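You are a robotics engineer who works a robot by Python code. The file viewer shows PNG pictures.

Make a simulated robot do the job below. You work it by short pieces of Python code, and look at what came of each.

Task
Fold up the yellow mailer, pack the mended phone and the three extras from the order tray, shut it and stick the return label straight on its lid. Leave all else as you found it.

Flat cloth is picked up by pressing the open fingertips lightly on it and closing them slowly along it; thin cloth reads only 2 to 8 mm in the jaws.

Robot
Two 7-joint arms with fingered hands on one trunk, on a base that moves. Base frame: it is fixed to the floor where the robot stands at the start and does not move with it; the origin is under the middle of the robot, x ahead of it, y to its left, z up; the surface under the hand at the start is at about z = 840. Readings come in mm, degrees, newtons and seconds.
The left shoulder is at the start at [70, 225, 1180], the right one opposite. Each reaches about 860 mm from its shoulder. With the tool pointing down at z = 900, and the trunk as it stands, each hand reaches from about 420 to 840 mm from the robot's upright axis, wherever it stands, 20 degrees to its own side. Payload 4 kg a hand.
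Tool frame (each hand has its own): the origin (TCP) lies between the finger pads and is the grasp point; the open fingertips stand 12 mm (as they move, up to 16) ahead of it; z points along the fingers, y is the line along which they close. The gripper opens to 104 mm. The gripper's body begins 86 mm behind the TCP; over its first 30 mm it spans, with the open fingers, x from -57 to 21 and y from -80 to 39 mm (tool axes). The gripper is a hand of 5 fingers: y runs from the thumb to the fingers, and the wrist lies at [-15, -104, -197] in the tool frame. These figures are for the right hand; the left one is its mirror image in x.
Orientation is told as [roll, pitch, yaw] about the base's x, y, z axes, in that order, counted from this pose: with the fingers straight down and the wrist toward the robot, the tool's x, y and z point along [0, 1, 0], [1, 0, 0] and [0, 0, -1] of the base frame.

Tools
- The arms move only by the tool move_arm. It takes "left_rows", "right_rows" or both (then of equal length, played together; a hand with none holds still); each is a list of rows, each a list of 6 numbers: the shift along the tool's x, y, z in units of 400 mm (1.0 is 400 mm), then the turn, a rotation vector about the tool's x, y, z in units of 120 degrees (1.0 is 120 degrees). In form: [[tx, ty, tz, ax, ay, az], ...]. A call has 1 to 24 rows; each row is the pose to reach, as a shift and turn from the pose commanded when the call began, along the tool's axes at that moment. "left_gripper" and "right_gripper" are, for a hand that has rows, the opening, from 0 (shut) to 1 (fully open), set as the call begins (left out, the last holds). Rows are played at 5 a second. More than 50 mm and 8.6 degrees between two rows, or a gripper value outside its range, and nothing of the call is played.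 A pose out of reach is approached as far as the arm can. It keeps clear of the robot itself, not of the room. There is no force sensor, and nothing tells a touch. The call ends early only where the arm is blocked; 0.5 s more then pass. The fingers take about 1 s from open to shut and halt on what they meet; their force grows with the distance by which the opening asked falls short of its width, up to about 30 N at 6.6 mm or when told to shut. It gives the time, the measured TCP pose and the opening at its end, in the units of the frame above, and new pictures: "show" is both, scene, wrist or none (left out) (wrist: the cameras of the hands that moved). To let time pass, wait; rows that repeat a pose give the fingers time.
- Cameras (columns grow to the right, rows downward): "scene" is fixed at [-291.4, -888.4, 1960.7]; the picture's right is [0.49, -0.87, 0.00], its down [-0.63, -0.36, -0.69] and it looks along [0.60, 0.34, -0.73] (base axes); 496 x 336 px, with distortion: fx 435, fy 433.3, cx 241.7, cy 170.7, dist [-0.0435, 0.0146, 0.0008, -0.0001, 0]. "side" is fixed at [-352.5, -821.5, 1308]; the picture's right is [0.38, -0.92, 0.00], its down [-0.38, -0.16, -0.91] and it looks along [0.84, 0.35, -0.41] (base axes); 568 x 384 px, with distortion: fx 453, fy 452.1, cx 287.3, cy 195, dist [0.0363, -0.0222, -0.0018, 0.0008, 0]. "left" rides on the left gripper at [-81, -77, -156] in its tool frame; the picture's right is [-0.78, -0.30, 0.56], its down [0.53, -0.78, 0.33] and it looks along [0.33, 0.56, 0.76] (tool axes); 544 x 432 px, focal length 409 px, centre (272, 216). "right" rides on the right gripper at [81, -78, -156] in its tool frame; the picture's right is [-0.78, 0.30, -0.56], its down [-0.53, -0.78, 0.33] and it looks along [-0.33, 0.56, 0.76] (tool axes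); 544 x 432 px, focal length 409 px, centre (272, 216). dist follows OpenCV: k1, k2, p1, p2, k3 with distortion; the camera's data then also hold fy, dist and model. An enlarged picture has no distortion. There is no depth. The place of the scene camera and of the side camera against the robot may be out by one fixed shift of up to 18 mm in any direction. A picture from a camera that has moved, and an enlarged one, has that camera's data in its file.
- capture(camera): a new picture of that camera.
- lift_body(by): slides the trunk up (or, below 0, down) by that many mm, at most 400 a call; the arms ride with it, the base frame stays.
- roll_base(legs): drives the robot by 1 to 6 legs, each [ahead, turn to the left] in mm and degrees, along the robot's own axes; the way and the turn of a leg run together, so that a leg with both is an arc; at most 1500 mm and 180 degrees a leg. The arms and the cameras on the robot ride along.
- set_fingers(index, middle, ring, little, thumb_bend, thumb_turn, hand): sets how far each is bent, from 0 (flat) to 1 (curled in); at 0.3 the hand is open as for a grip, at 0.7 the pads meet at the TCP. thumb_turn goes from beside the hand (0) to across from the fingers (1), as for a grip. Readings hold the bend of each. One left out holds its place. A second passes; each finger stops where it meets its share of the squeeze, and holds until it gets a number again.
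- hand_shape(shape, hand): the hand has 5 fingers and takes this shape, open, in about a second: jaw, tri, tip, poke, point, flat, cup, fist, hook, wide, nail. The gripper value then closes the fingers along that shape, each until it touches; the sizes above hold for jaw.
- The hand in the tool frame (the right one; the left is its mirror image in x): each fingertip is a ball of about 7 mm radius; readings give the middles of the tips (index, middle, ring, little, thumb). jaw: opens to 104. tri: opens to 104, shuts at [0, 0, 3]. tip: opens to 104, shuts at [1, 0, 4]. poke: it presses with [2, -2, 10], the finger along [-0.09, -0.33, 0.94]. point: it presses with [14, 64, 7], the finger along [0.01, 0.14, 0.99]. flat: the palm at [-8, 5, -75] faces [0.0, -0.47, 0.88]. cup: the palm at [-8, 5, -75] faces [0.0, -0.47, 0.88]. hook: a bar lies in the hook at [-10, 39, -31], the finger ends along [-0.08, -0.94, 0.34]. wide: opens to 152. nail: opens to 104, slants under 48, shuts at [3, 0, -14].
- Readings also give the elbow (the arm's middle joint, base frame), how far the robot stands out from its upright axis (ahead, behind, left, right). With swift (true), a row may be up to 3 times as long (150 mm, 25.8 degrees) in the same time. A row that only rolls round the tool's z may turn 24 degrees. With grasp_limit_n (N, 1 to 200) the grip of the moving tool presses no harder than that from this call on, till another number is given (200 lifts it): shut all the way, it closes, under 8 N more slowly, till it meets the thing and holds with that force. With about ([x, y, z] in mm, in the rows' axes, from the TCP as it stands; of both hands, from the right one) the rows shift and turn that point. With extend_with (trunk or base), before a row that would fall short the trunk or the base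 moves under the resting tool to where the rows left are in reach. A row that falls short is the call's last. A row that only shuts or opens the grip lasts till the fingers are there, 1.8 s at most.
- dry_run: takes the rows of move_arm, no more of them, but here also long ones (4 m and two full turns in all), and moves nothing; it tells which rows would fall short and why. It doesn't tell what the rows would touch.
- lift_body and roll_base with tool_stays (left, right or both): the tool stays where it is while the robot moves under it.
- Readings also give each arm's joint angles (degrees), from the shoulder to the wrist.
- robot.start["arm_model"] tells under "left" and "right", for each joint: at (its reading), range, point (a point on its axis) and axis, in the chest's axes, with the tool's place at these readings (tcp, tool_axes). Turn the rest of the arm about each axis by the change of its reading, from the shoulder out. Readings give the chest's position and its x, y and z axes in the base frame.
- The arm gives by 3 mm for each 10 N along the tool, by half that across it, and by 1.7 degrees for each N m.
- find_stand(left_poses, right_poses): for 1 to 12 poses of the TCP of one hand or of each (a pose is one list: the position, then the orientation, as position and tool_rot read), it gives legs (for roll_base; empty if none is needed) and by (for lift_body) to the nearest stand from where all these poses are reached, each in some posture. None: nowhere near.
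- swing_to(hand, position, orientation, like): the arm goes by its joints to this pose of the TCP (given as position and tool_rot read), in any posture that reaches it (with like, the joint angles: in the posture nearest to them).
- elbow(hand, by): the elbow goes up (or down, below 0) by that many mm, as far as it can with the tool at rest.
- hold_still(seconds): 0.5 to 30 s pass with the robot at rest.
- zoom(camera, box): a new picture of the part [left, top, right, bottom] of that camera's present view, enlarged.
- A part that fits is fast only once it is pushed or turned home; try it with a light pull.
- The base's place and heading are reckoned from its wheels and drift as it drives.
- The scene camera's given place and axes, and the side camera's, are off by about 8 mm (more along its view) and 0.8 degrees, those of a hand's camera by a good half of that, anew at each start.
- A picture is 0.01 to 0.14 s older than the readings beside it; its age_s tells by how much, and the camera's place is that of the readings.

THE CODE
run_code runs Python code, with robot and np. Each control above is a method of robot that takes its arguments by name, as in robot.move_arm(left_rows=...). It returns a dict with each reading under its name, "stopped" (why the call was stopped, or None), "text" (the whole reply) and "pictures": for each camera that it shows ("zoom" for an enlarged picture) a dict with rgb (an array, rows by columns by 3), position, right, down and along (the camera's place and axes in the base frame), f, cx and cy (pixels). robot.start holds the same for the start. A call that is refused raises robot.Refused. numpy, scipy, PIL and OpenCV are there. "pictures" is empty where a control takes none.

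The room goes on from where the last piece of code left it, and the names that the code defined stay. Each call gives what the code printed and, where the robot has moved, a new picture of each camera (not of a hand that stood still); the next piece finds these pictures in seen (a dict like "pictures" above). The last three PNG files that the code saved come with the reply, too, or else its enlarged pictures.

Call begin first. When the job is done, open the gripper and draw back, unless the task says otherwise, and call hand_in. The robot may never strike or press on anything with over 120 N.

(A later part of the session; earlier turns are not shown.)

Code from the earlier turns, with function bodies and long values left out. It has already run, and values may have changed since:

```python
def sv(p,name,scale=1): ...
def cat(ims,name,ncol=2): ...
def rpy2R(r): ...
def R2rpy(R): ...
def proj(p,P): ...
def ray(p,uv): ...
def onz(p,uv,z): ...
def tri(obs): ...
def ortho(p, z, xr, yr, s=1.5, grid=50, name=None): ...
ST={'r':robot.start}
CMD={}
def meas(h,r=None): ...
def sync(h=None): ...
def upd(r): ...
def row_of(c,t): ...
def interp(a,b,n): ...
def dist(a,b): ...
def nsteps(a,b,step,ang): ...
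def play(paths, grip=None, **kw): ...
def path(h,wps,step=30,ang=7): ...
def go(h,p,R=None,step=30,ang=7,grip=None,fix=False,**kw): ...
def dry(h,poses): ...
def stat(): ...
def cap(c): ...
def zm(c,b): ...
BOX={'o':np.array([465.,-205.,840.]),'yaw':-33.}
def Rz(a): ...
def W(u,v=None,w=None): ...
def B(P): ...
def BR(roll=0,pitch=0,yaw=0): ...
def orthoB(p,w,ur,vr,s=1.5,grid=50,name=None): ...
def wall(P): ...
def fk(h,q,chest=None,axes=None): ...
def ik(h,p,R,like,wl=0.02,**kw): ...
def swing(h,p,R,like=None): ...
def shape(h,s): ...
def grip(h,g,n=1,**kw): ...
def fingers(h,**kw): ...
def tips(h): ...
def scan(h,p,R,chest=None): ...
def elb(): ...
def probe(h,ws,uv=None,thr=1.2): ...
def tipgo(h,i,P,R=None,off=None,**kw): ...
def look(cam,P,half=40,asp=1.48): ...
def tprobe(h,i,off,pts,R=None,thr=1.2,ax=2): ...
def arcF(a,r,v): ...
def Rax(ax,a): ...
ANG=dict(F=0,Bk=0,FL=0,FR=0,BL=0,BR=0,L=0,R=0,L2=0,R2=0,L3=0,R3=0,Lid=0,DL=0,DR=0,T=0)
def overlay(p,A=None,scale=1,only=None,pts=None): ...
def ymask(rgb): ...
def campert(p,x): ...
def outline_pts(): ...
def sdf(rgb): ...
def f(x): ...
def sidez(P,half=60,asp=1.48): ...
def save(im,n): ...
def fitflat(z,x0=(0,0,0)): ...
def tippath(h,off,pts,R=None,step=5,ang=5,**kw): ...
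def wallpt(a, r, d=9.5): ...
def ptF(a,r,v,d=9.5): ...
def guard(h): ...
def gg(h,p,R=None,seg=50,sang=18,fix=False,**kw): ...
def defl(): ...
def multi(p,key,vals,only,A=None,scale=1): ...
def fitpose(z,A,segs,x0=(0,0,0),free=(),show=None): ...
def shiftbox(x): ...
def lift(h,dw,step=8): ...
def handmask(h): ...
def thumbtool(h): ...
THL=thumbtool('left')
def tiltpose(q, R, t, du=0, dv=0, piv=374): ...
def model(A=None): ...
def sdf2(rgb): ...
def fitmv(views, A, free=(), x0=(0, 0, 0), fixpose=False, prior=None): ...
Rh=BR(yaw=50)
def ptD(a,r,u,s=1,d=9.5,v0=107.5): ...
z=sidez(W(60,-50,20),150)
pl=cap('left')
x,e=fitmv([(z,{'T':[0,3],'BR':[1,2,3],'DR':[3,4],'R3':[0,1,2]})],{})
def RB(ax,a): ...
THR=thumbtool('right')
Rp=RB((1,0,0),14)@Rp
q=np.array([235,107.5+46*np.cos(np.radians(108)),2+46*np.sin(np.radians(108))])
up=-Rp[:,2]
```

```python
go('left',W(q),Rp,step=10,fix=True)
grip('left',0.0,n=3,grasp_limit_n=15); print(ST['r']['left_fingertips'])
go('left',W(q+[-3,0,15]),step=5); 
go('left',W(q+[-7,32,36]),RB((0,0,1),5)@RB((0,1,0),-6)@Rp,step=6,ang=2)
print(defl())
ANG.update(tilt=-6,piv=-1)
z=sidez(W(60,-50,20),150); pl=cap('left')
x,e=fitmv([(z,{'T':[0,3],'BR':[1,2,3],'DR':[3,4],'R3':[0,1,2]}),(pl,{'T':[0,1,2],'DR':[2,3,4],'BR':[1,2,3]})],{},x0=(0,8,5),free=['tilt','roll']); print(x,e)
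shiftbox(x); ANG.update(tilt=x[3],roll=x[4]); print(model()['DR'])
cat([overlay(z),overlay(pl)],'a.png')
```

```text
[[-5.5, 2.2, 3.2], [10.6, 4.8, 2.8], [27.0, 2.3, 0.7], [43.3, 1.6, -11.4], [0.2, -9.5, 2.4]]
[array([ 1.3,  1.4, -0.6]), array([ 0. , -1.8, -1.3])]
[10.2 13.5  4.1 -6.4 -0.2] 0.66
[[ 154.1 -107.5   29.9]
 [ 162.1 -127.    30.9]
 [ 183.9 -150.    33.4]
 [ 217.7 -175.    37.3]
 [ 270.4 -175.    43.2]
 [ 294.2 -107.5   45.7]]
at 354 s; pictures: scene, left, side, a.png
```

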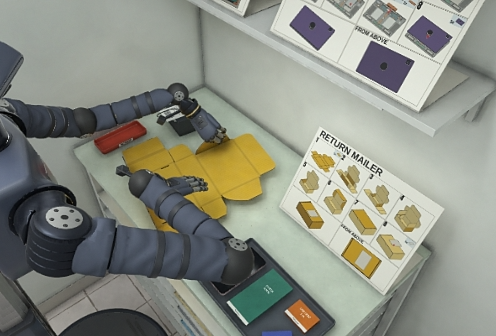

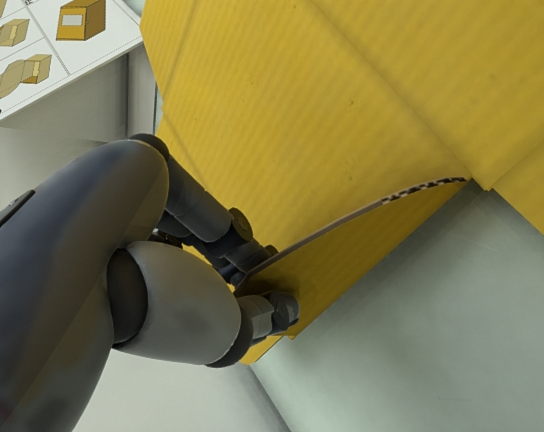

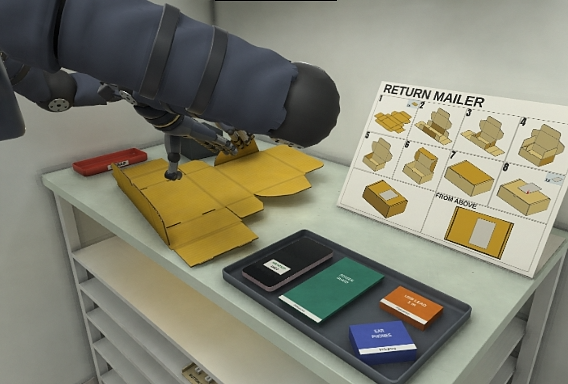

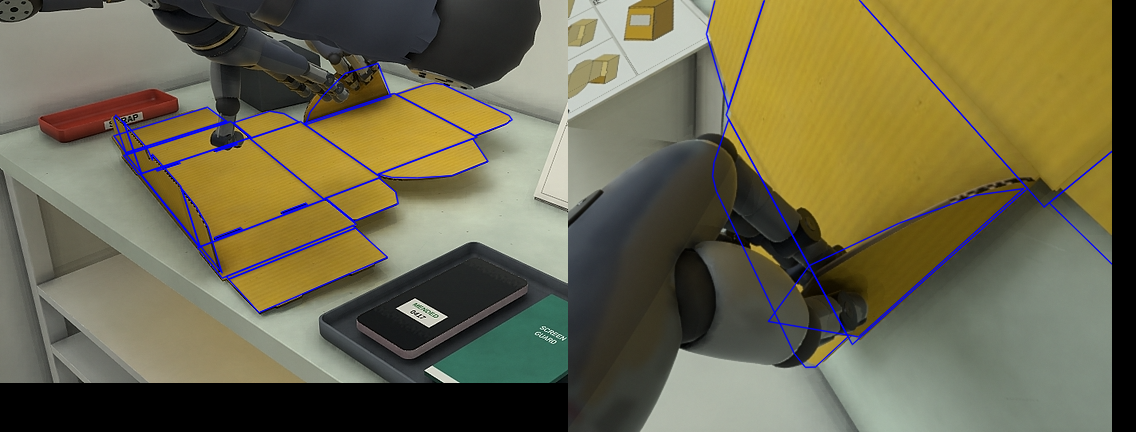

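```python
Rr=BR(0,-18,35)
print(ST['r']['right_fingertips'])
gg('right',W(193,-192,90)-Rr@THR,Rr)
gg('right',W(193,-192,17)-Rr@THR,Rr,fix=True)
tippath('right',THR,[(209,-157,17)],step=5); tippath('right',THR,[(209,-157,13)],step=5)
print(B(tips('right')),defl())
p1=cap('right')
go('left',CMD['left'][0]+[0,0,-20],step=5)
grip('left',0.5,n=2,grasp_limit_n=200)
go('left',CMD['left'][0]-CMD['left'][1][:,2]*65,step=15); sync('left')
cat([p1['rgb'],cap('right')['rgb']],'a.png')
```

```text
[[11.8, 96.2, -24.0], [-11.1, 105.8, -18.6], [-33.0, 97.0, -23.5], [-53.2, 75.8, -36.3], [0.5, -30.9, -14.3]]
[[ 300.3  -79.8   61.7]
 [ 322.2  -92.4   59.6]
 [ 326.6 -116.    61.5]
 [ 318.4 -146.4   67.1]
 [ 210.3 -156.4   12.6]] [array([ 1.5,  0.9, -0.7]), array([ 1.4,  0.5, -0.2])]
at 368 s; pictures: scene, right, left, side, a.png
```

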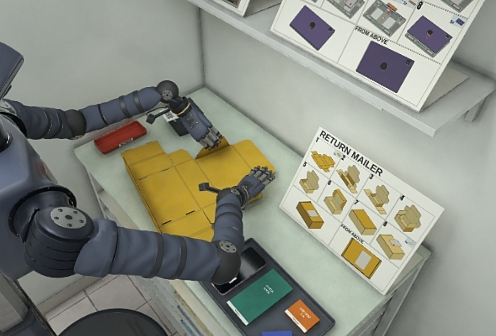

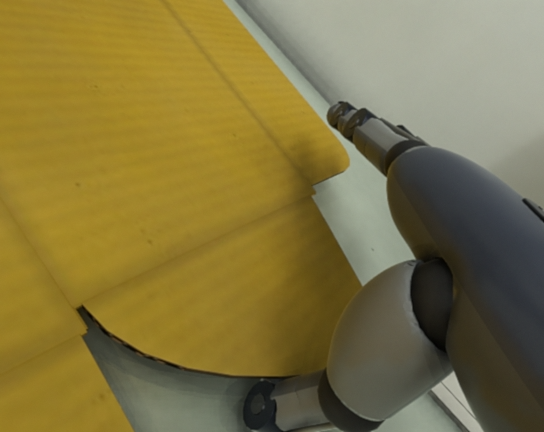

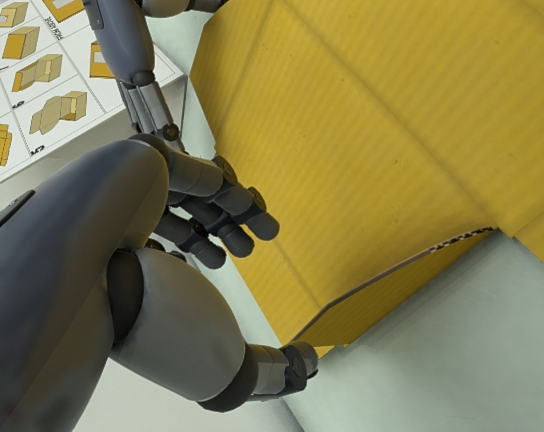

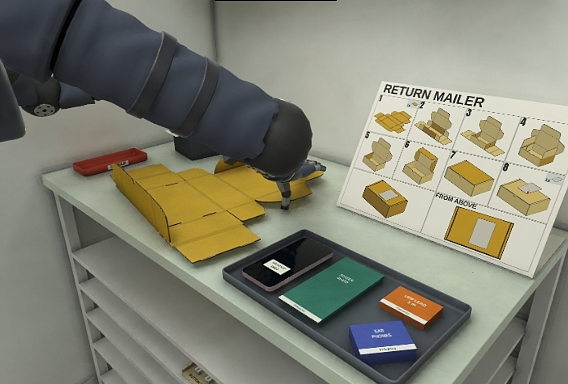

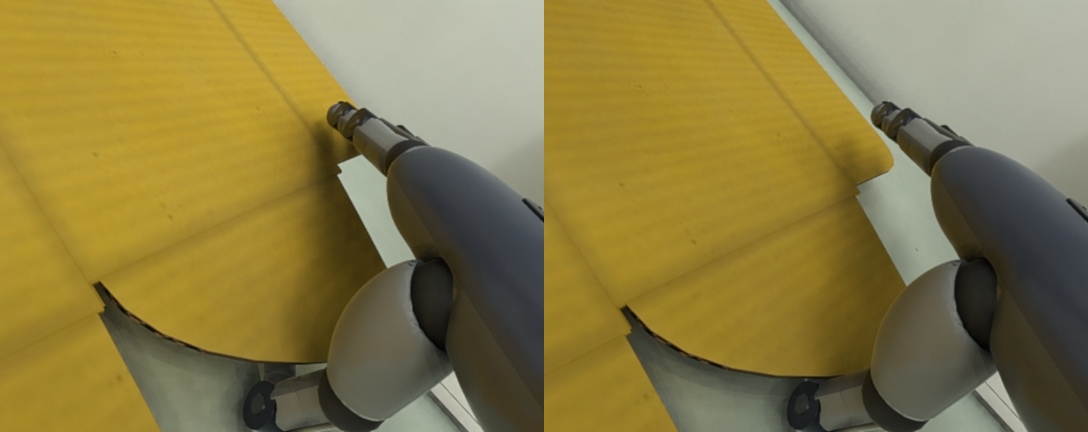

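```python
Rh=BR(yaw=-50)
gg('left',W(150,55,110),Rh); grip('left',1.0); gg('left',W(150,55,45),Rh,fix=True)
go('left',W(150,55,7),step=3); print(defl(),elb())
ANG.update(tilt=0,roll=0,piv=1,DR=20)
z=sidez(W(60,-50,20),150); pl=cap('left')
x,e=fitmv([(z,{'BR':[1,2,3],'R3':[0,1,2],'L3':[0,1]}),(cap('right'),{'T':[0,1,2,3],'BR':[2,3]})],{}); print(x,e)
shiftbox(x); print(B(tips('right'))[4])
tippath('right',THR,[ptD(b,50,209,-1) for b in [25,35,45,60,75,90,105,118]],step=6)
print(B(tips('right'))[4]-ptD(118,50,209,-1),defl())
pl=cap('left'); pr=cap('right')
tippath('right',THR,[ptD(b,50,209,-1) for b in [105,90,75,60]]+[(200,-165,50),(195,-175,60)],step=8)
cat([multi(pl,'DR',[108,118,128],['DR']),multi(pr,'DR',[108,118,128],['DR']),multi(cap('left'),'DR',[78,88,98],['DR']),multi(cap('right'),'DR',[78,88,98],['DR'])],'a.png')
```

```text
[array([ 1. , -0.6,  5.6]), array([-0.2,  1.2, -0.3])] 229
[-4.2 -4.2  1.1] 0.47
[ 208.8 -155.4   11.1]
[-1.3 -2.9 -2. ] [array([ 1.3, -0.4,  5.6]), array([-0.8, -2.1, -1.1])]
at 388 s; pictures: scene, right, left, side, a.png
```

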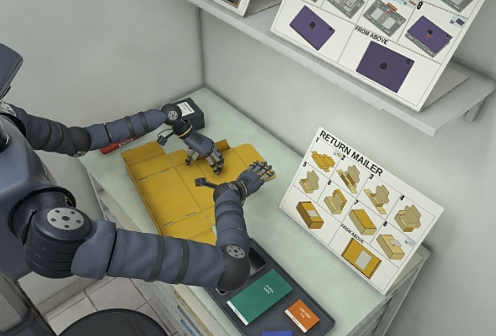

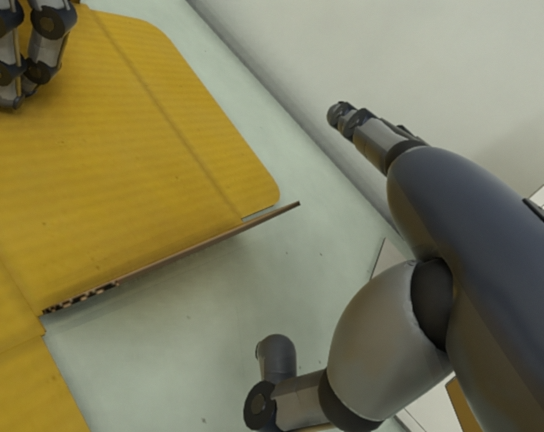

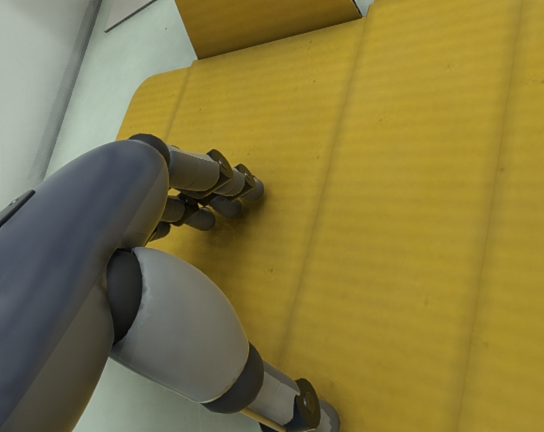

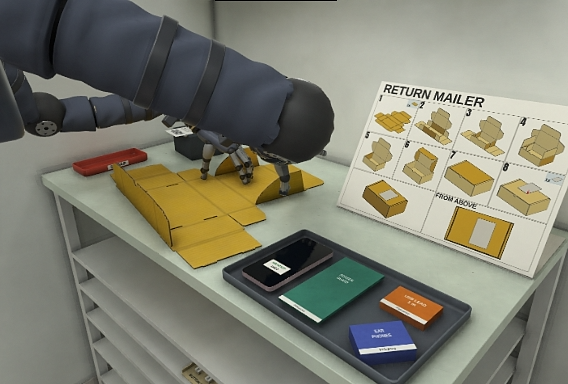

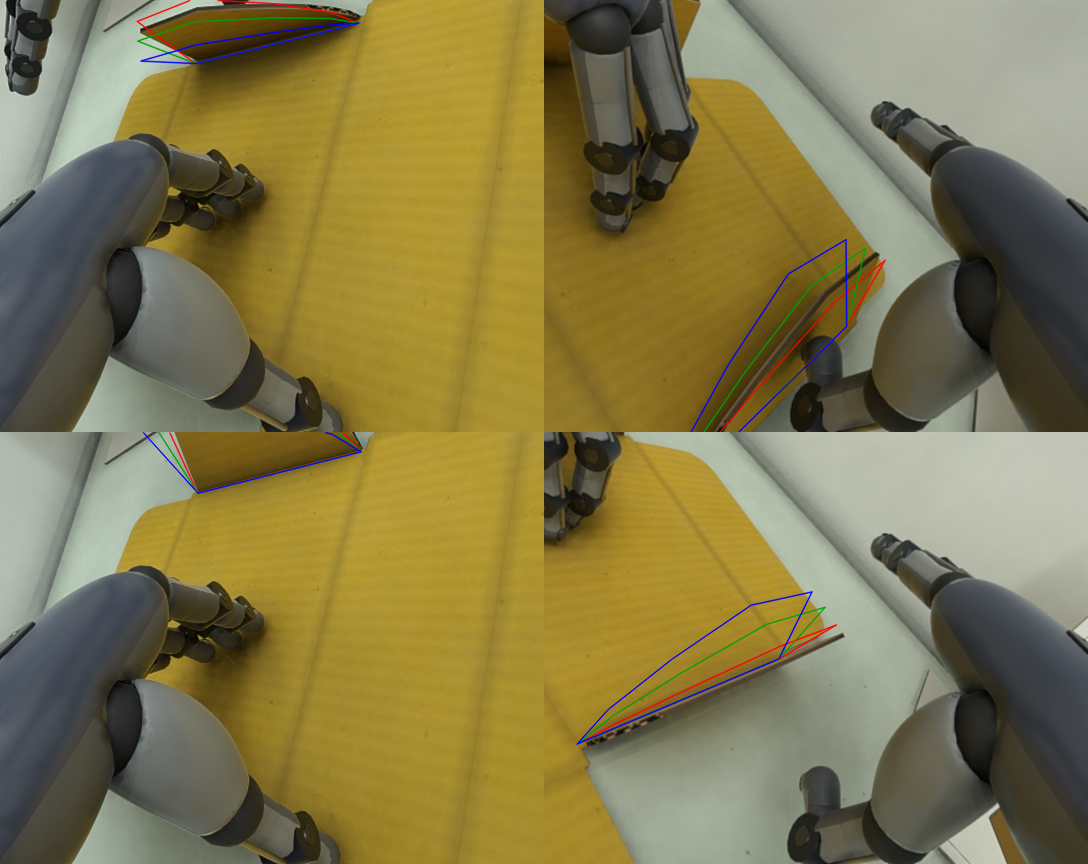

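```python
tippath('right',THR,[ptD(b,50,209,-1) for b in [65,75,90,105,118,128]],step=6)
pl=cap('left')
tippath('right',THR,[ptD(b,50,209,-1) for b in [115,105,90,75,60]]+[(200,-165,50),(195,-175,60)],step=8)
lift('left',25); sync('left'); lift('left',70,step=20)
cat([multi(pl,'DR',[108,118,128],['DR']),multi(cap('left'),'DR',[78,88,98],['DR']),multi(cap('right'),'DR',[78,88,98],['DR']),multi(cap('right'),'DL',[88,98,108],['DL'])],'a.png')
```

```text
at 398 s; pictures: scene, left, side, a.png
```

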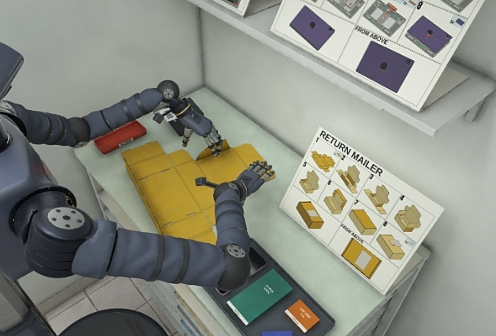

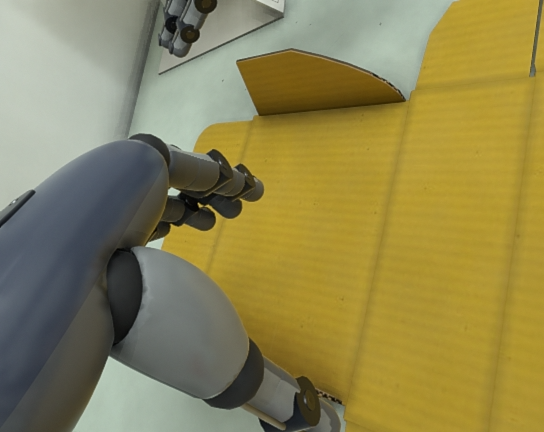

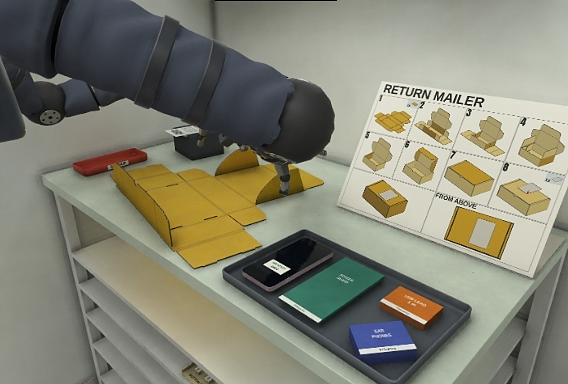

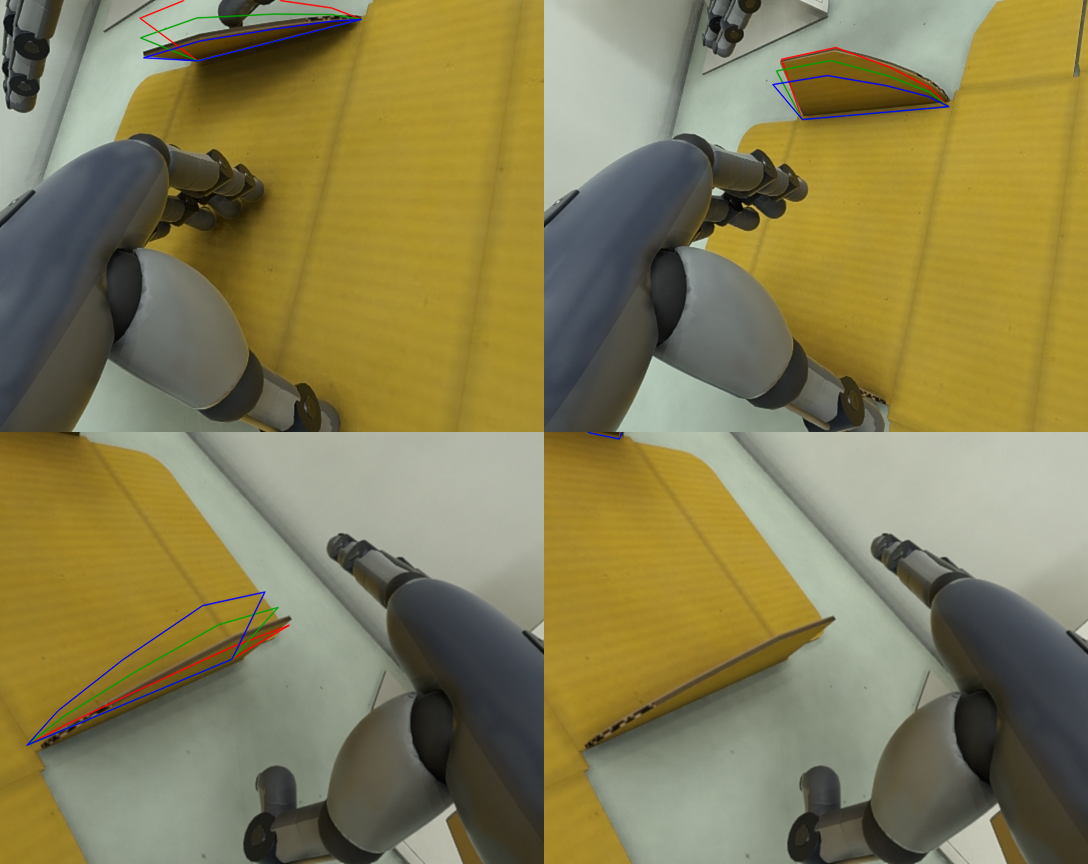

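```python
go('left',W(150,55,30),Rh,fix=True); go('left',W(150,55,8),step=4)
tippath('right',THR,[ptD(b,50,209,-1) for b in [65,75,90,105,118,128]],step=6)
robot.hold_still(seconds=3)
tippath('right',THR,[ptD(b,50,209,-1) for b in [115,105,90,75,60]]+[(200,-165,50),(195,-175,60)],step=8)
lift('left',25); sync('left'); lift('left',80,step=20)
ANG.update(DR=88)
i1=multi(cap('left'),'DR',[78,88,98],['DR']); i2=multi(cap('right'),'DR',[78,88,98],['DR'])
gg('right',W(150,-150,130),BR(0,-5,35)); shape('right','jaw'); grip('right',1.0)
gg('left',W(190,100,130),RB((0,1,0),-25)@BR(yaw=-90)); grip('left',0.7,n=2)
gg('right',W(40,-70,60),BR(yaw=50),fix=True); go('right',W(40,-70,8),step=4)
print(B(tips('left')),defl())
cat([i1,i2,overlay(cap('left')),overlay(cap('right'))],'a.png')
```

```text
[[185.   55.5 124.3]
 [200.1  56.7 131.8]
 [213.8  54.9 142.4]
 [222.4  55.  161.6]
 [190.6 143.4 128.5]] [array([-1.1, -0.5,  0.8]), array([ 1. , -0.9,  4.4])]
at 433 s; pictures: scene, right, left, side, a.png
```

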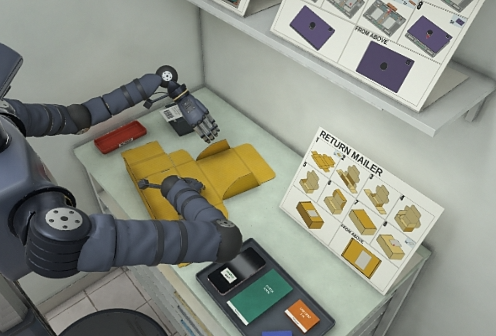

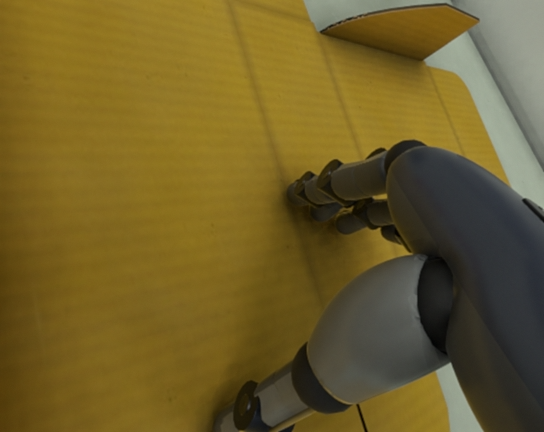

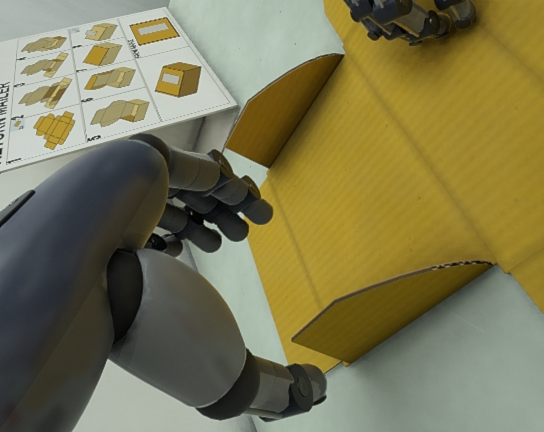

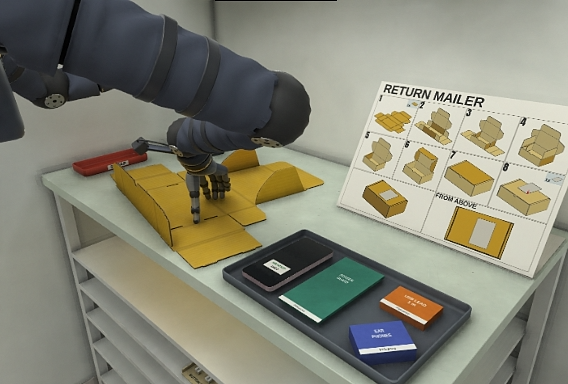

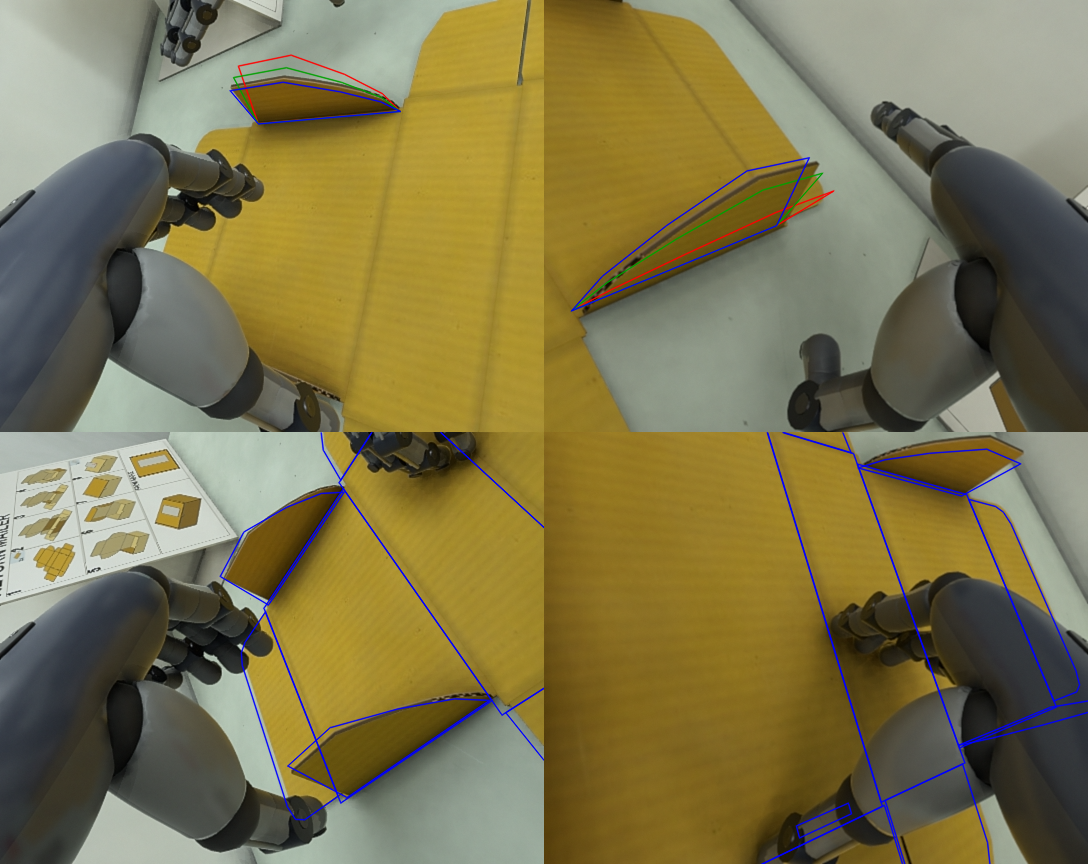

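```python
ANG.update(DR=95,DL=103)
IL=np.array(ST['r']['left_fingertips'][0])
tippath('left',IL,[(225,62,100),(232,68,54)],step=12)
tippath('left',IL,[(232,85,54),(232,105,54)],step=4); print(B(tips('left')))
p1=cap('right')
tippath('left',IL,[(232,75,54),(215,70,130)],step=12)
cat([multi(p1,'DL',[72,82,92],['DL']),multi(cap('right'),'DL',[82,92,102],['DL']),multi(cap('left'),'DL',[82,92,102],['DL'])],'a.png')
```

```text
[[232.5 105.8  54.9]
 [247.8 106.2  61.7]
 [261.2 105.4  72.3]
 [269.8 105.5  91.5]
 [237.9 193.8  58.4]]
at 441 s; pictures: scene, right, left, side, a.png
```

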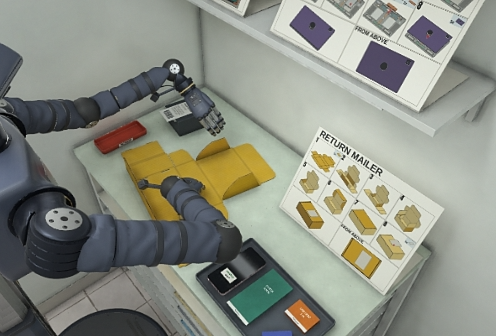

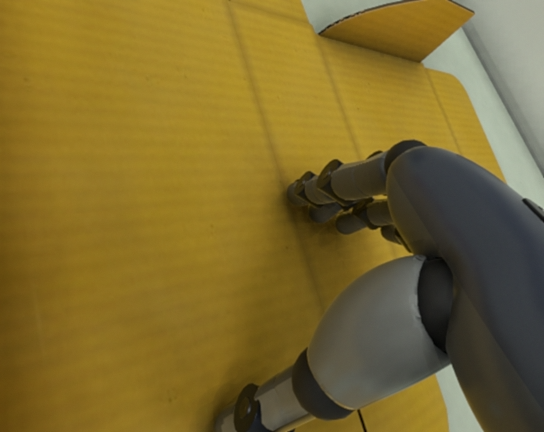

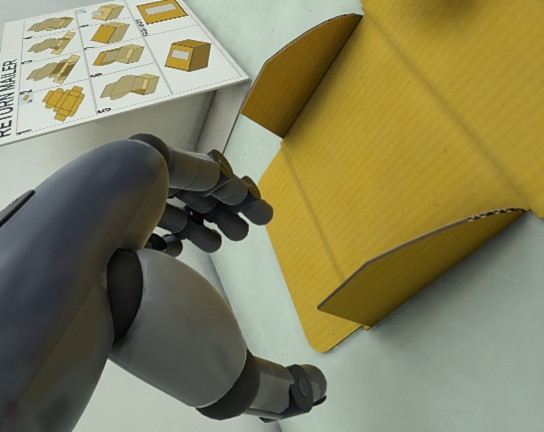

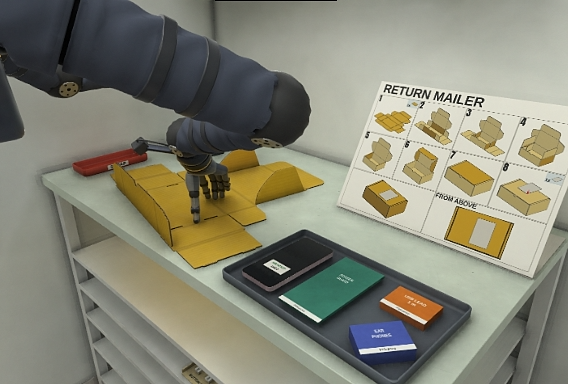

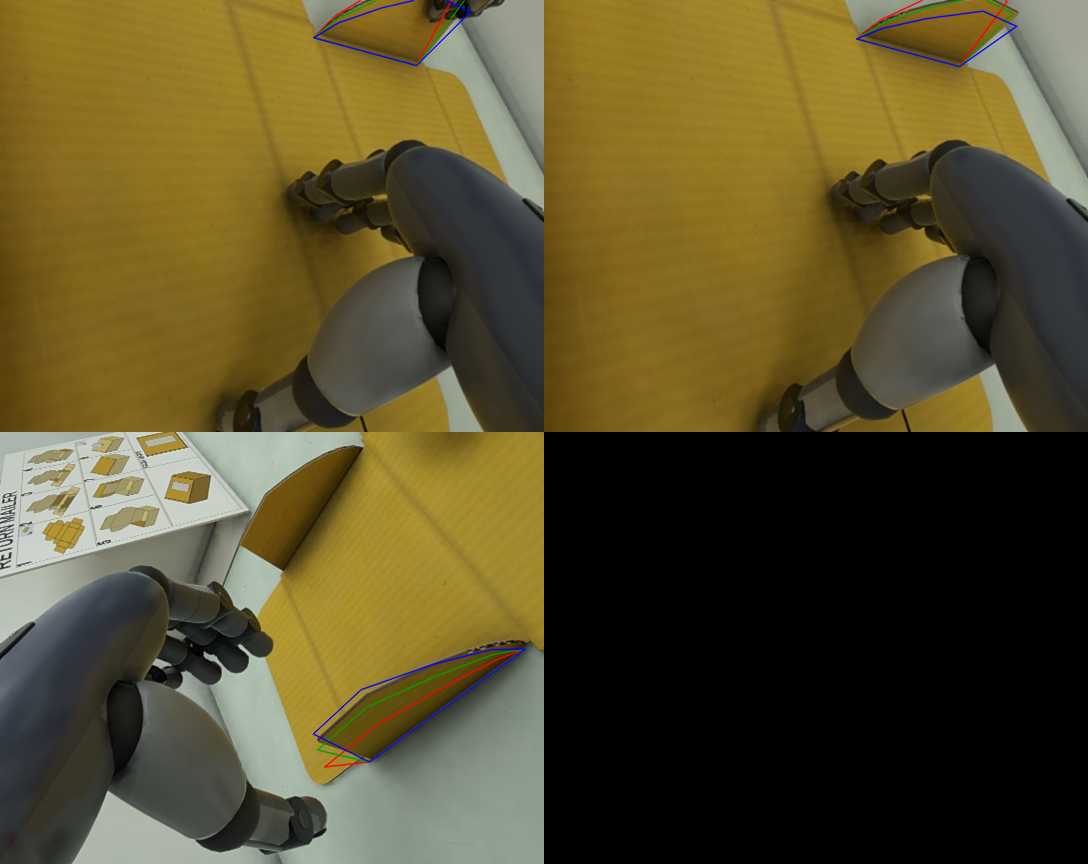

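```python
ANG.update(DL=97)
lift('right',25); sync('right'); gg('right',W(60,-140,140),BR(yaw=60))
Rh=BR(yaw=-90)
grip('left',1.0); gg('left',W(40,70,130),Rh); gg('left',W(-28,60,110),Rh); gg('left',W(-28,60,25),Rh,fix=True); go('left',W(-28,60,7),step=4)
print(elb(),defl())
def rotB(q,th): 
    c=np.array([76.5,0,1.9]); return Rax((0,-1,0),th)@(np.array(q,float)-c)+c
def Rtilt(t): return RB((0,1,0),-t)@BR(yaw=90)
q0=np.array([229,-103.5,47.])
grip('right',0.45,n=2)
wp=[(W(rotB(q0,th)),Rtilt(25+th*0.6)) for th in range(0,71,10)]
print(dry('right',[(W(q0)-60*Rtilt(25)[:,2],Rtilt(25))]+wp))
gg('right',W(q0)-60*Rtilt(25)[:,2],Rtilt(25),fix=True)
save(overlay(cap('right')),'a.png')
```

```text
140 [array([-0.3,  0.7,  5.1]), array([-0.6, -0.4,  1.8])]
every row is in reach
right fingertips at the last pose, as now bent (base frame): [[468.0, -318.0, 994.0], [474.0, -322.0, 1010.0], [477.0, -322.0, 1027.0], [474.0, -318.0, 1045.0], [437.0, -370.0, 1000.0]]
at 463 s; pictures: scene, right, left, side, a.png
```

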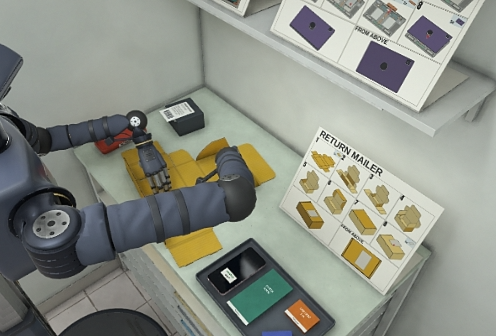

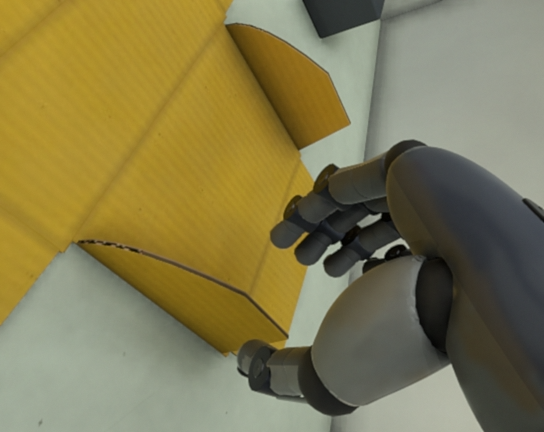

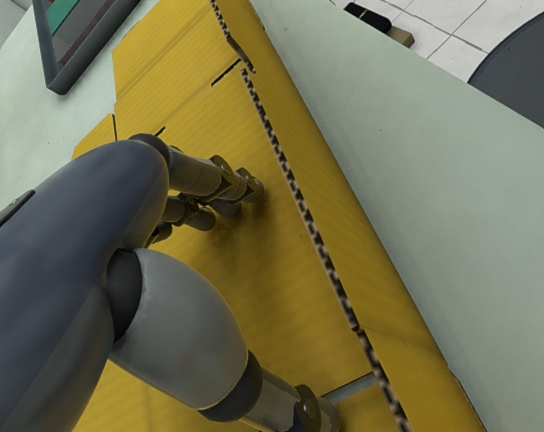

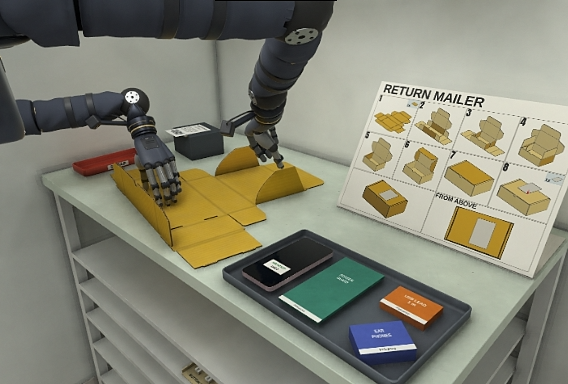

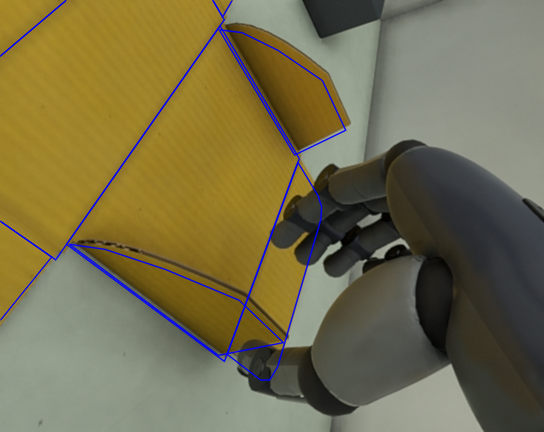

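```python
go('right',W(q0),Rtilt(25),step=10,fix=True)
grip('right',0.0,n=3,grasp_limit_n=15)
play({'right':path('right',wp[1:4],step=8,ang=3)}); print(defl())
z1=sidez(W(150,-50,60),100)
play({'right':path('right',wp[4:],step=8,ang=3)}); print(defl())
z2=sidez(W(100,-50,100),100)
cat([overlay(z1,dict(Bk=30)),overlay(z2,dict(Bk=70))],'a.png')
```

```text
[array([1.6, 1.2, 6.4]), array([ 1.3,  0. , -3.7])]
[array([1.6, 0.8, 6.5]), array([-0.1,  1.6,  0.2])]
at 476 s; pictures: scene, right, side, a.png
```

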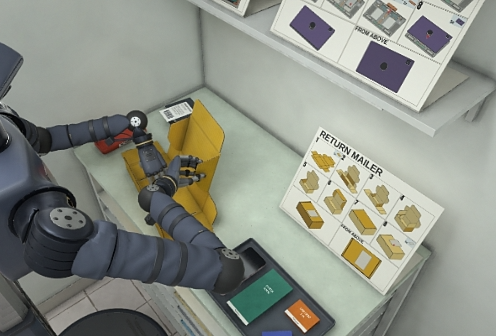

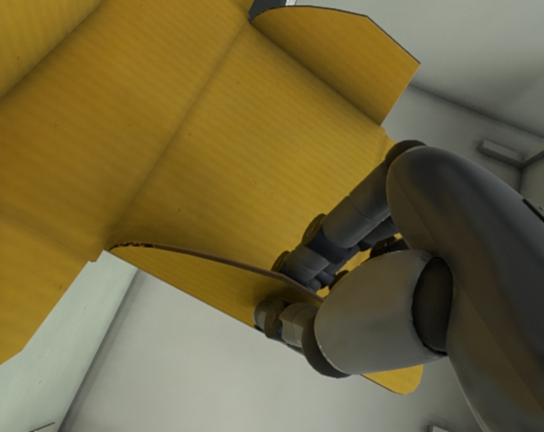

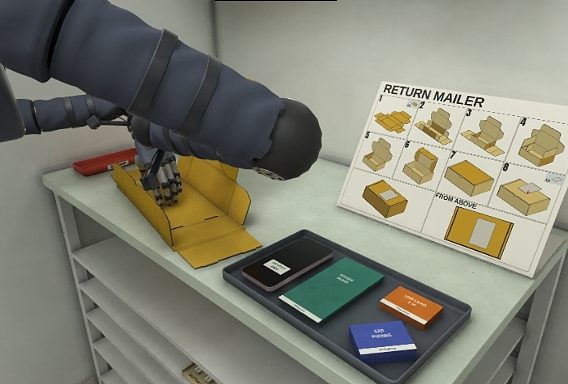

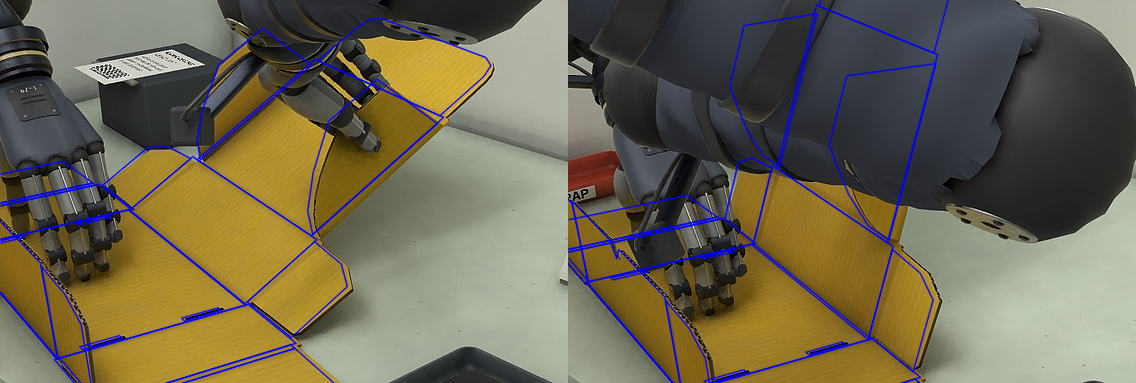

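```python
play({'right':path('right',[(W(rotB(q0,80)),Rtilt(70))],step=8,ang=3)})
robot.hold_still(seconds=4)
play({'right':path('right',[(W(rotB(q0,th)),Rtilt(25+th*0.6)) for th in [70,60,50]],step=8,ang=3)})
grip('right',0.5,n=2,grasp_limit_n=200)
go('right',CMD['right'][0]-CMD['right'][1][:,2]*60,step=15); sync('right')
gg('right',W(40,-260,230),BR(0,-20,80))
shape('right','point'); r=upd(robot.hold_still(seconds=1)); print(r['right_fingertips'])
z=sidez(W(100,-50,100),130); pr=cap('right')
cat([multi(z,'Bk',[35,45,55],['Bk','Lid','T','DR','BR']),multi(pr,'Bk',[35,45,55],['Bk','Lid','T','DR','BR'])],'a.png')
```

```text
[[14.2, 63.4, 0.4], [-9.7, -6.9, -57.8], [-25.3, -8.4, -63.3], [-37.7, -10.5, -67.3], [16.2, 30.2, -27.1]]
at 496 s; pictures: scene, right, side, a.png
```

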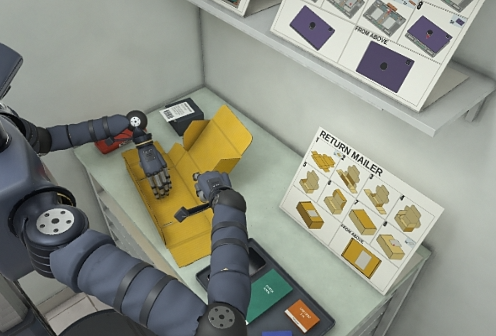

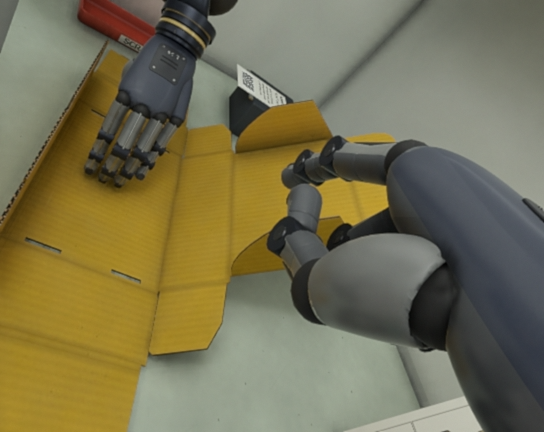

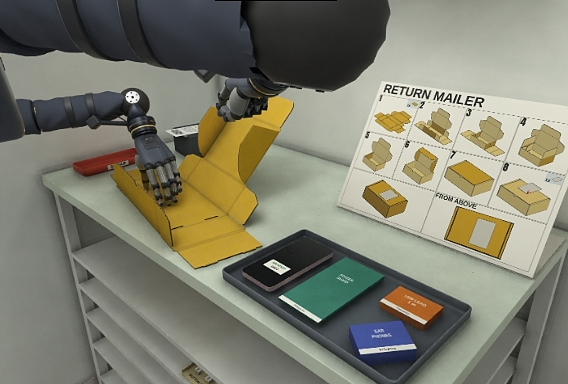

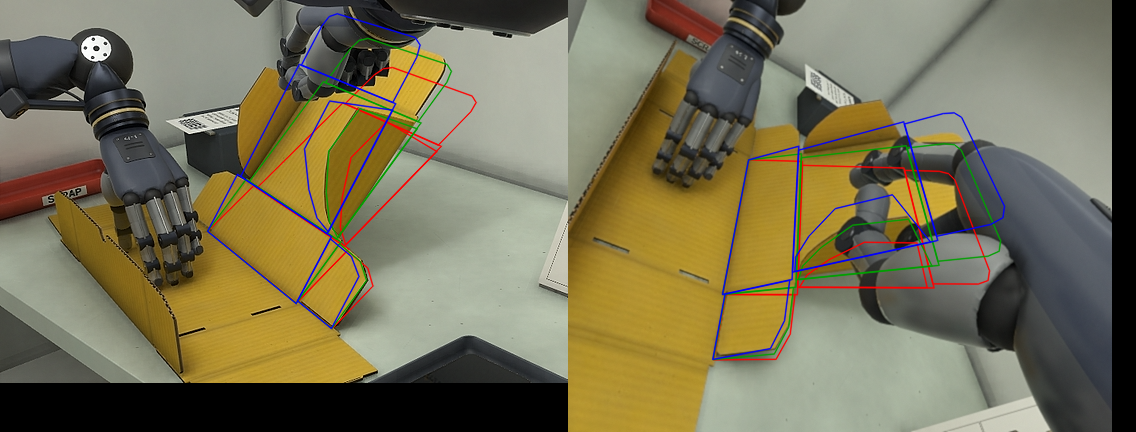

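```python
ANG.update(Bk=45)
scan('left',W(-30,195,12),BR(yaw=-90)); print()
scan('left',W(-30,195,100),BR(yaw=-90)); print()
IR=np.array([14.2,63.4,0.4]); Rpt=BR(0,-40,90)
def ptB(a,r,v,d=9.5):
    o,w=wallpt(a,r,d); return (76.5+o,v,w)
print(dry('right',[(W(185,-160,200)-Rpt@IR,Rpt),(W(185,-160,75)-Rpt@IR,Rpt),(W(185,-92,75)-Rpt@IR,Rpt)]+[(W(ptB(a,122,-92))-Rpt@IR,Rpt) for a in [45,70,90,110,130]]))
stat()
```

```text
left [  18.   18.   13.   78.   49. -114. -105.] err 0.8 elb [-290.  158.  171.] wall 215.0
left [  17.   28.   -0.   78.   64. -105.  -99.] err 0.0 elb [-310.  205.  190.] wall 164.0
left [ 24.  47. -30.  78.  89. -85. -94.] err 0.0 elb [-322.  285.  257.] wall 84.0
left [ 39.  57. -60.  78. 107. -70. -96.] err 0.0 elb [-306.  320.  317.] wall 53.0
left [  58.   59.  -90.   78.  122.  -60. -101.] err 0.0 elb [-281.  332.  366.] wall 46.0
left [  78.   57. -120.   78.  140.  -52. -110.] err 0.0 elb [-249.  330.  411.] wall 55.0

left [  20.   31.    3.   89.   70. -114.  -87.] err 1.2 elb [-302.  222.  204.] wall 150.0
left [  20.   33.   -0.   89.   72. -112.  -87.] err 0.0 elb [-305.  231.  210.] wall 140.0
left [ 28.  54. -30.  89.  96. -89. -84.] err 0.0 elb [-325.  312.  294.] wall 57.0
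left [ 46.  64. -60.  89. 110. -75. -87.] err 0.0 elb [-317.  340.  358.] wall 31.0
left [ 68.  66. -90.  89. 121. -66. -92.] err 0.0 elb [-302.  349.  406.] wall 26.0
left [  90.   64. -120.   89.  134.  -58.  -99.] err 0.0 elb [-280.  347.  452.] wall 32.0

every row is in reach
right fingertips at the last pose, as now bent (base frame): [[390.0, -290.0, 941.0], [361.0, -379.0, 941.0], [371.0, -391.0, 944.0], [379.0, -400.0, 946.0], [364.0, -324.0, 941.0]]
left [446.0, -143.6, 853.7] [0.6, -1.3, -122.7] w 98.6 j [18.0, 34.8, -27.4, 92.9, 75.9, -84.1, -77.3] elb [292.6, 155.5, 1045.8] err [ 1.8 -0.3  6.7]
right [328.7, -448.5, 1071.2] [-0.2, -19.8, 47.6] w 0.0 j [80.5, 71.0, -95.0, 123.0, 110.6, -27.9, -37.3] elb [-42.0, -714.7, 1280.6] err [1.  0.5 1.2]
base [-22.2, -156.2, -22.3] chest [-21.2, -152.8, 1302.2] t 495.9
at 496 s; pictures: scene, side
```

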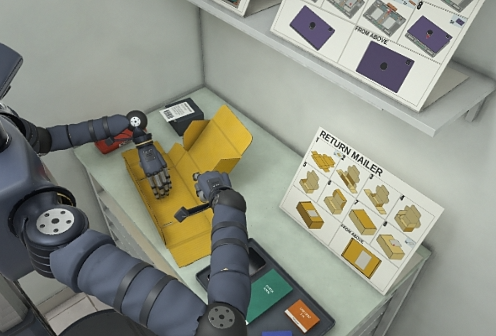

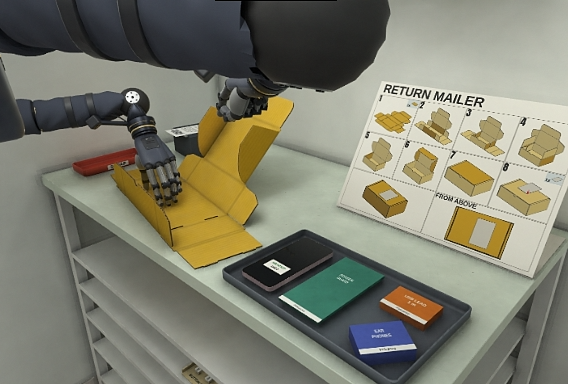

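```python
lift('left',22); sync('left')
upd(robot.elbow(hand='left',by=-35)); print(elb())
gg('left',W(-32,193,28),BR(yaw=-90),seg=30,fix=True); print(elb(),ST['r']['left_elbow'])
go('left',W(-32,193,5),step=4); print(elb(),defl(),B(tips('left')))
gg('right',W(190,-170,200)-Rpt@IR,Rpt); gg('right',W(195,-170,75)-Rpt@IR,Rpt,fix=True)
tippath('right',IR,[(190,-92,72)],step=15)
stat()
z=sidez(W(100,-50,100),130); pr=cap('right')
cat([overlay(z),overlay(pr)],'a.png')
```

```text
187
129 [296.9, 165.0, 1049.9]
136 [array([ 0.7, -1.4,  7.4]), array([-1.1,  0.3,  2.2])] [[-36.8 133.2  10.6]
 [-21.3 132.8  10.4]
 [ -4.4 131.6  13. ]
 [ 11.3 134.9  31.8]
 [-31.  251.3   9. ]]
left [514.4, -29.8, 853.4] [0.4, -1.2, -122.9] w 95.1 j [17.7, 34.7, -8.4, 78.0, 73.7, -98.7, -96.7] elb [294.3, 161.4, 1047.7] err [ 1.4 -0.4  8.4]
right [529.2, -438.5, 874.8] [-0.3, -39.8, 57.4] w 96.0 j [48.4, 14.8, -53.6, 29.6, 135.8, -66.0, -110.6] elb [164.5, -546.9, 1096.0] err [-1.1 -0.5  3.2]
base [-22.2, -156.2, -22.3] chest [-23.7, -154.1, 1301.9] t 515.5
at 516 s; pictures: scene, right, left, side, a.png
```

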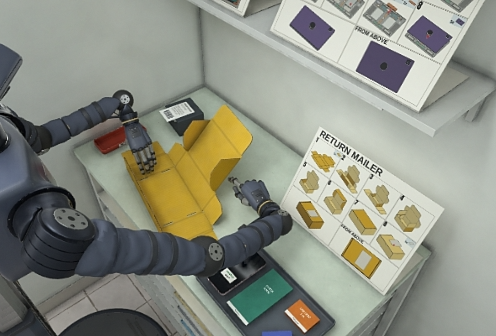

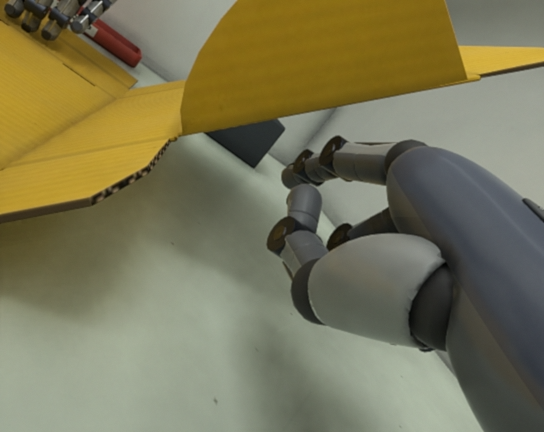

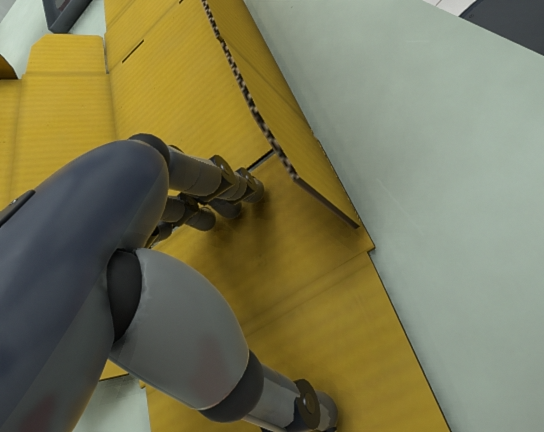

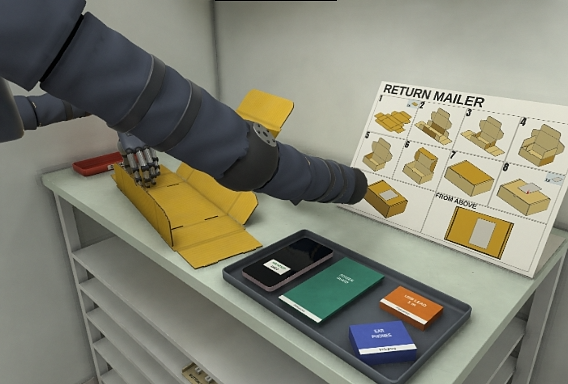

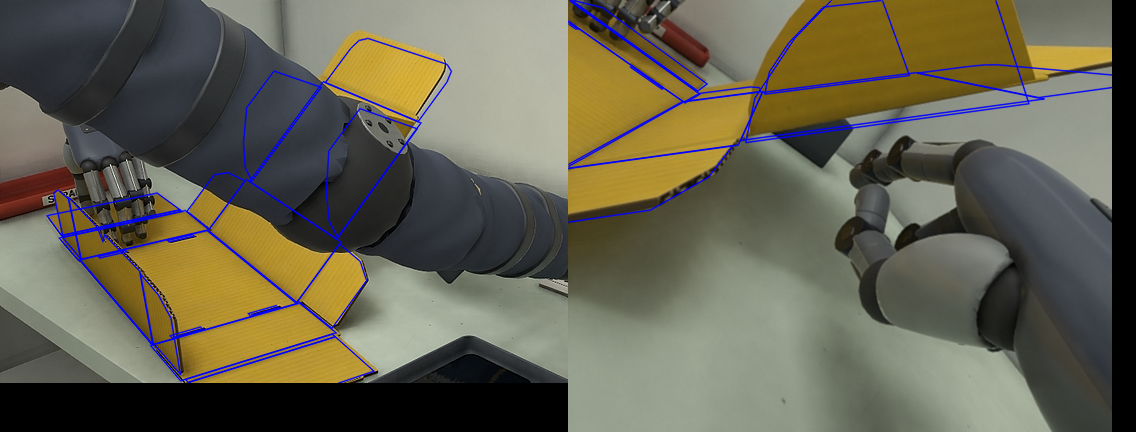

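```python
tippath('right',IR,[ptB(a,112,-92) for a in range(45,91,9)],step=8); print(defl())
z1=sidez(W(50,-50,120),130)
tippath('right',IR,[ptB(a,112,-92) for a in [98,106,112]],step=8); print(defl())
z2=sidez(W(50,-50,120),130)
cat([overlay(z1,dict(Bk=90)),overlay(z2,dict(Bk=112)),overlay(cap('right'),dict(Bk=112)),overlay(cap('left'),dict(Bk=112))],'a.png')
```

```text
[array([1.7, 0.2, 8.4]), array([ 0. , -1.5,  0.9])]
[array([ 1.9, -0.2,  8.3]), array([ 1.2, -0. ,  0.1])]
at 524 s; pictures: scene, right, side, a.png
```

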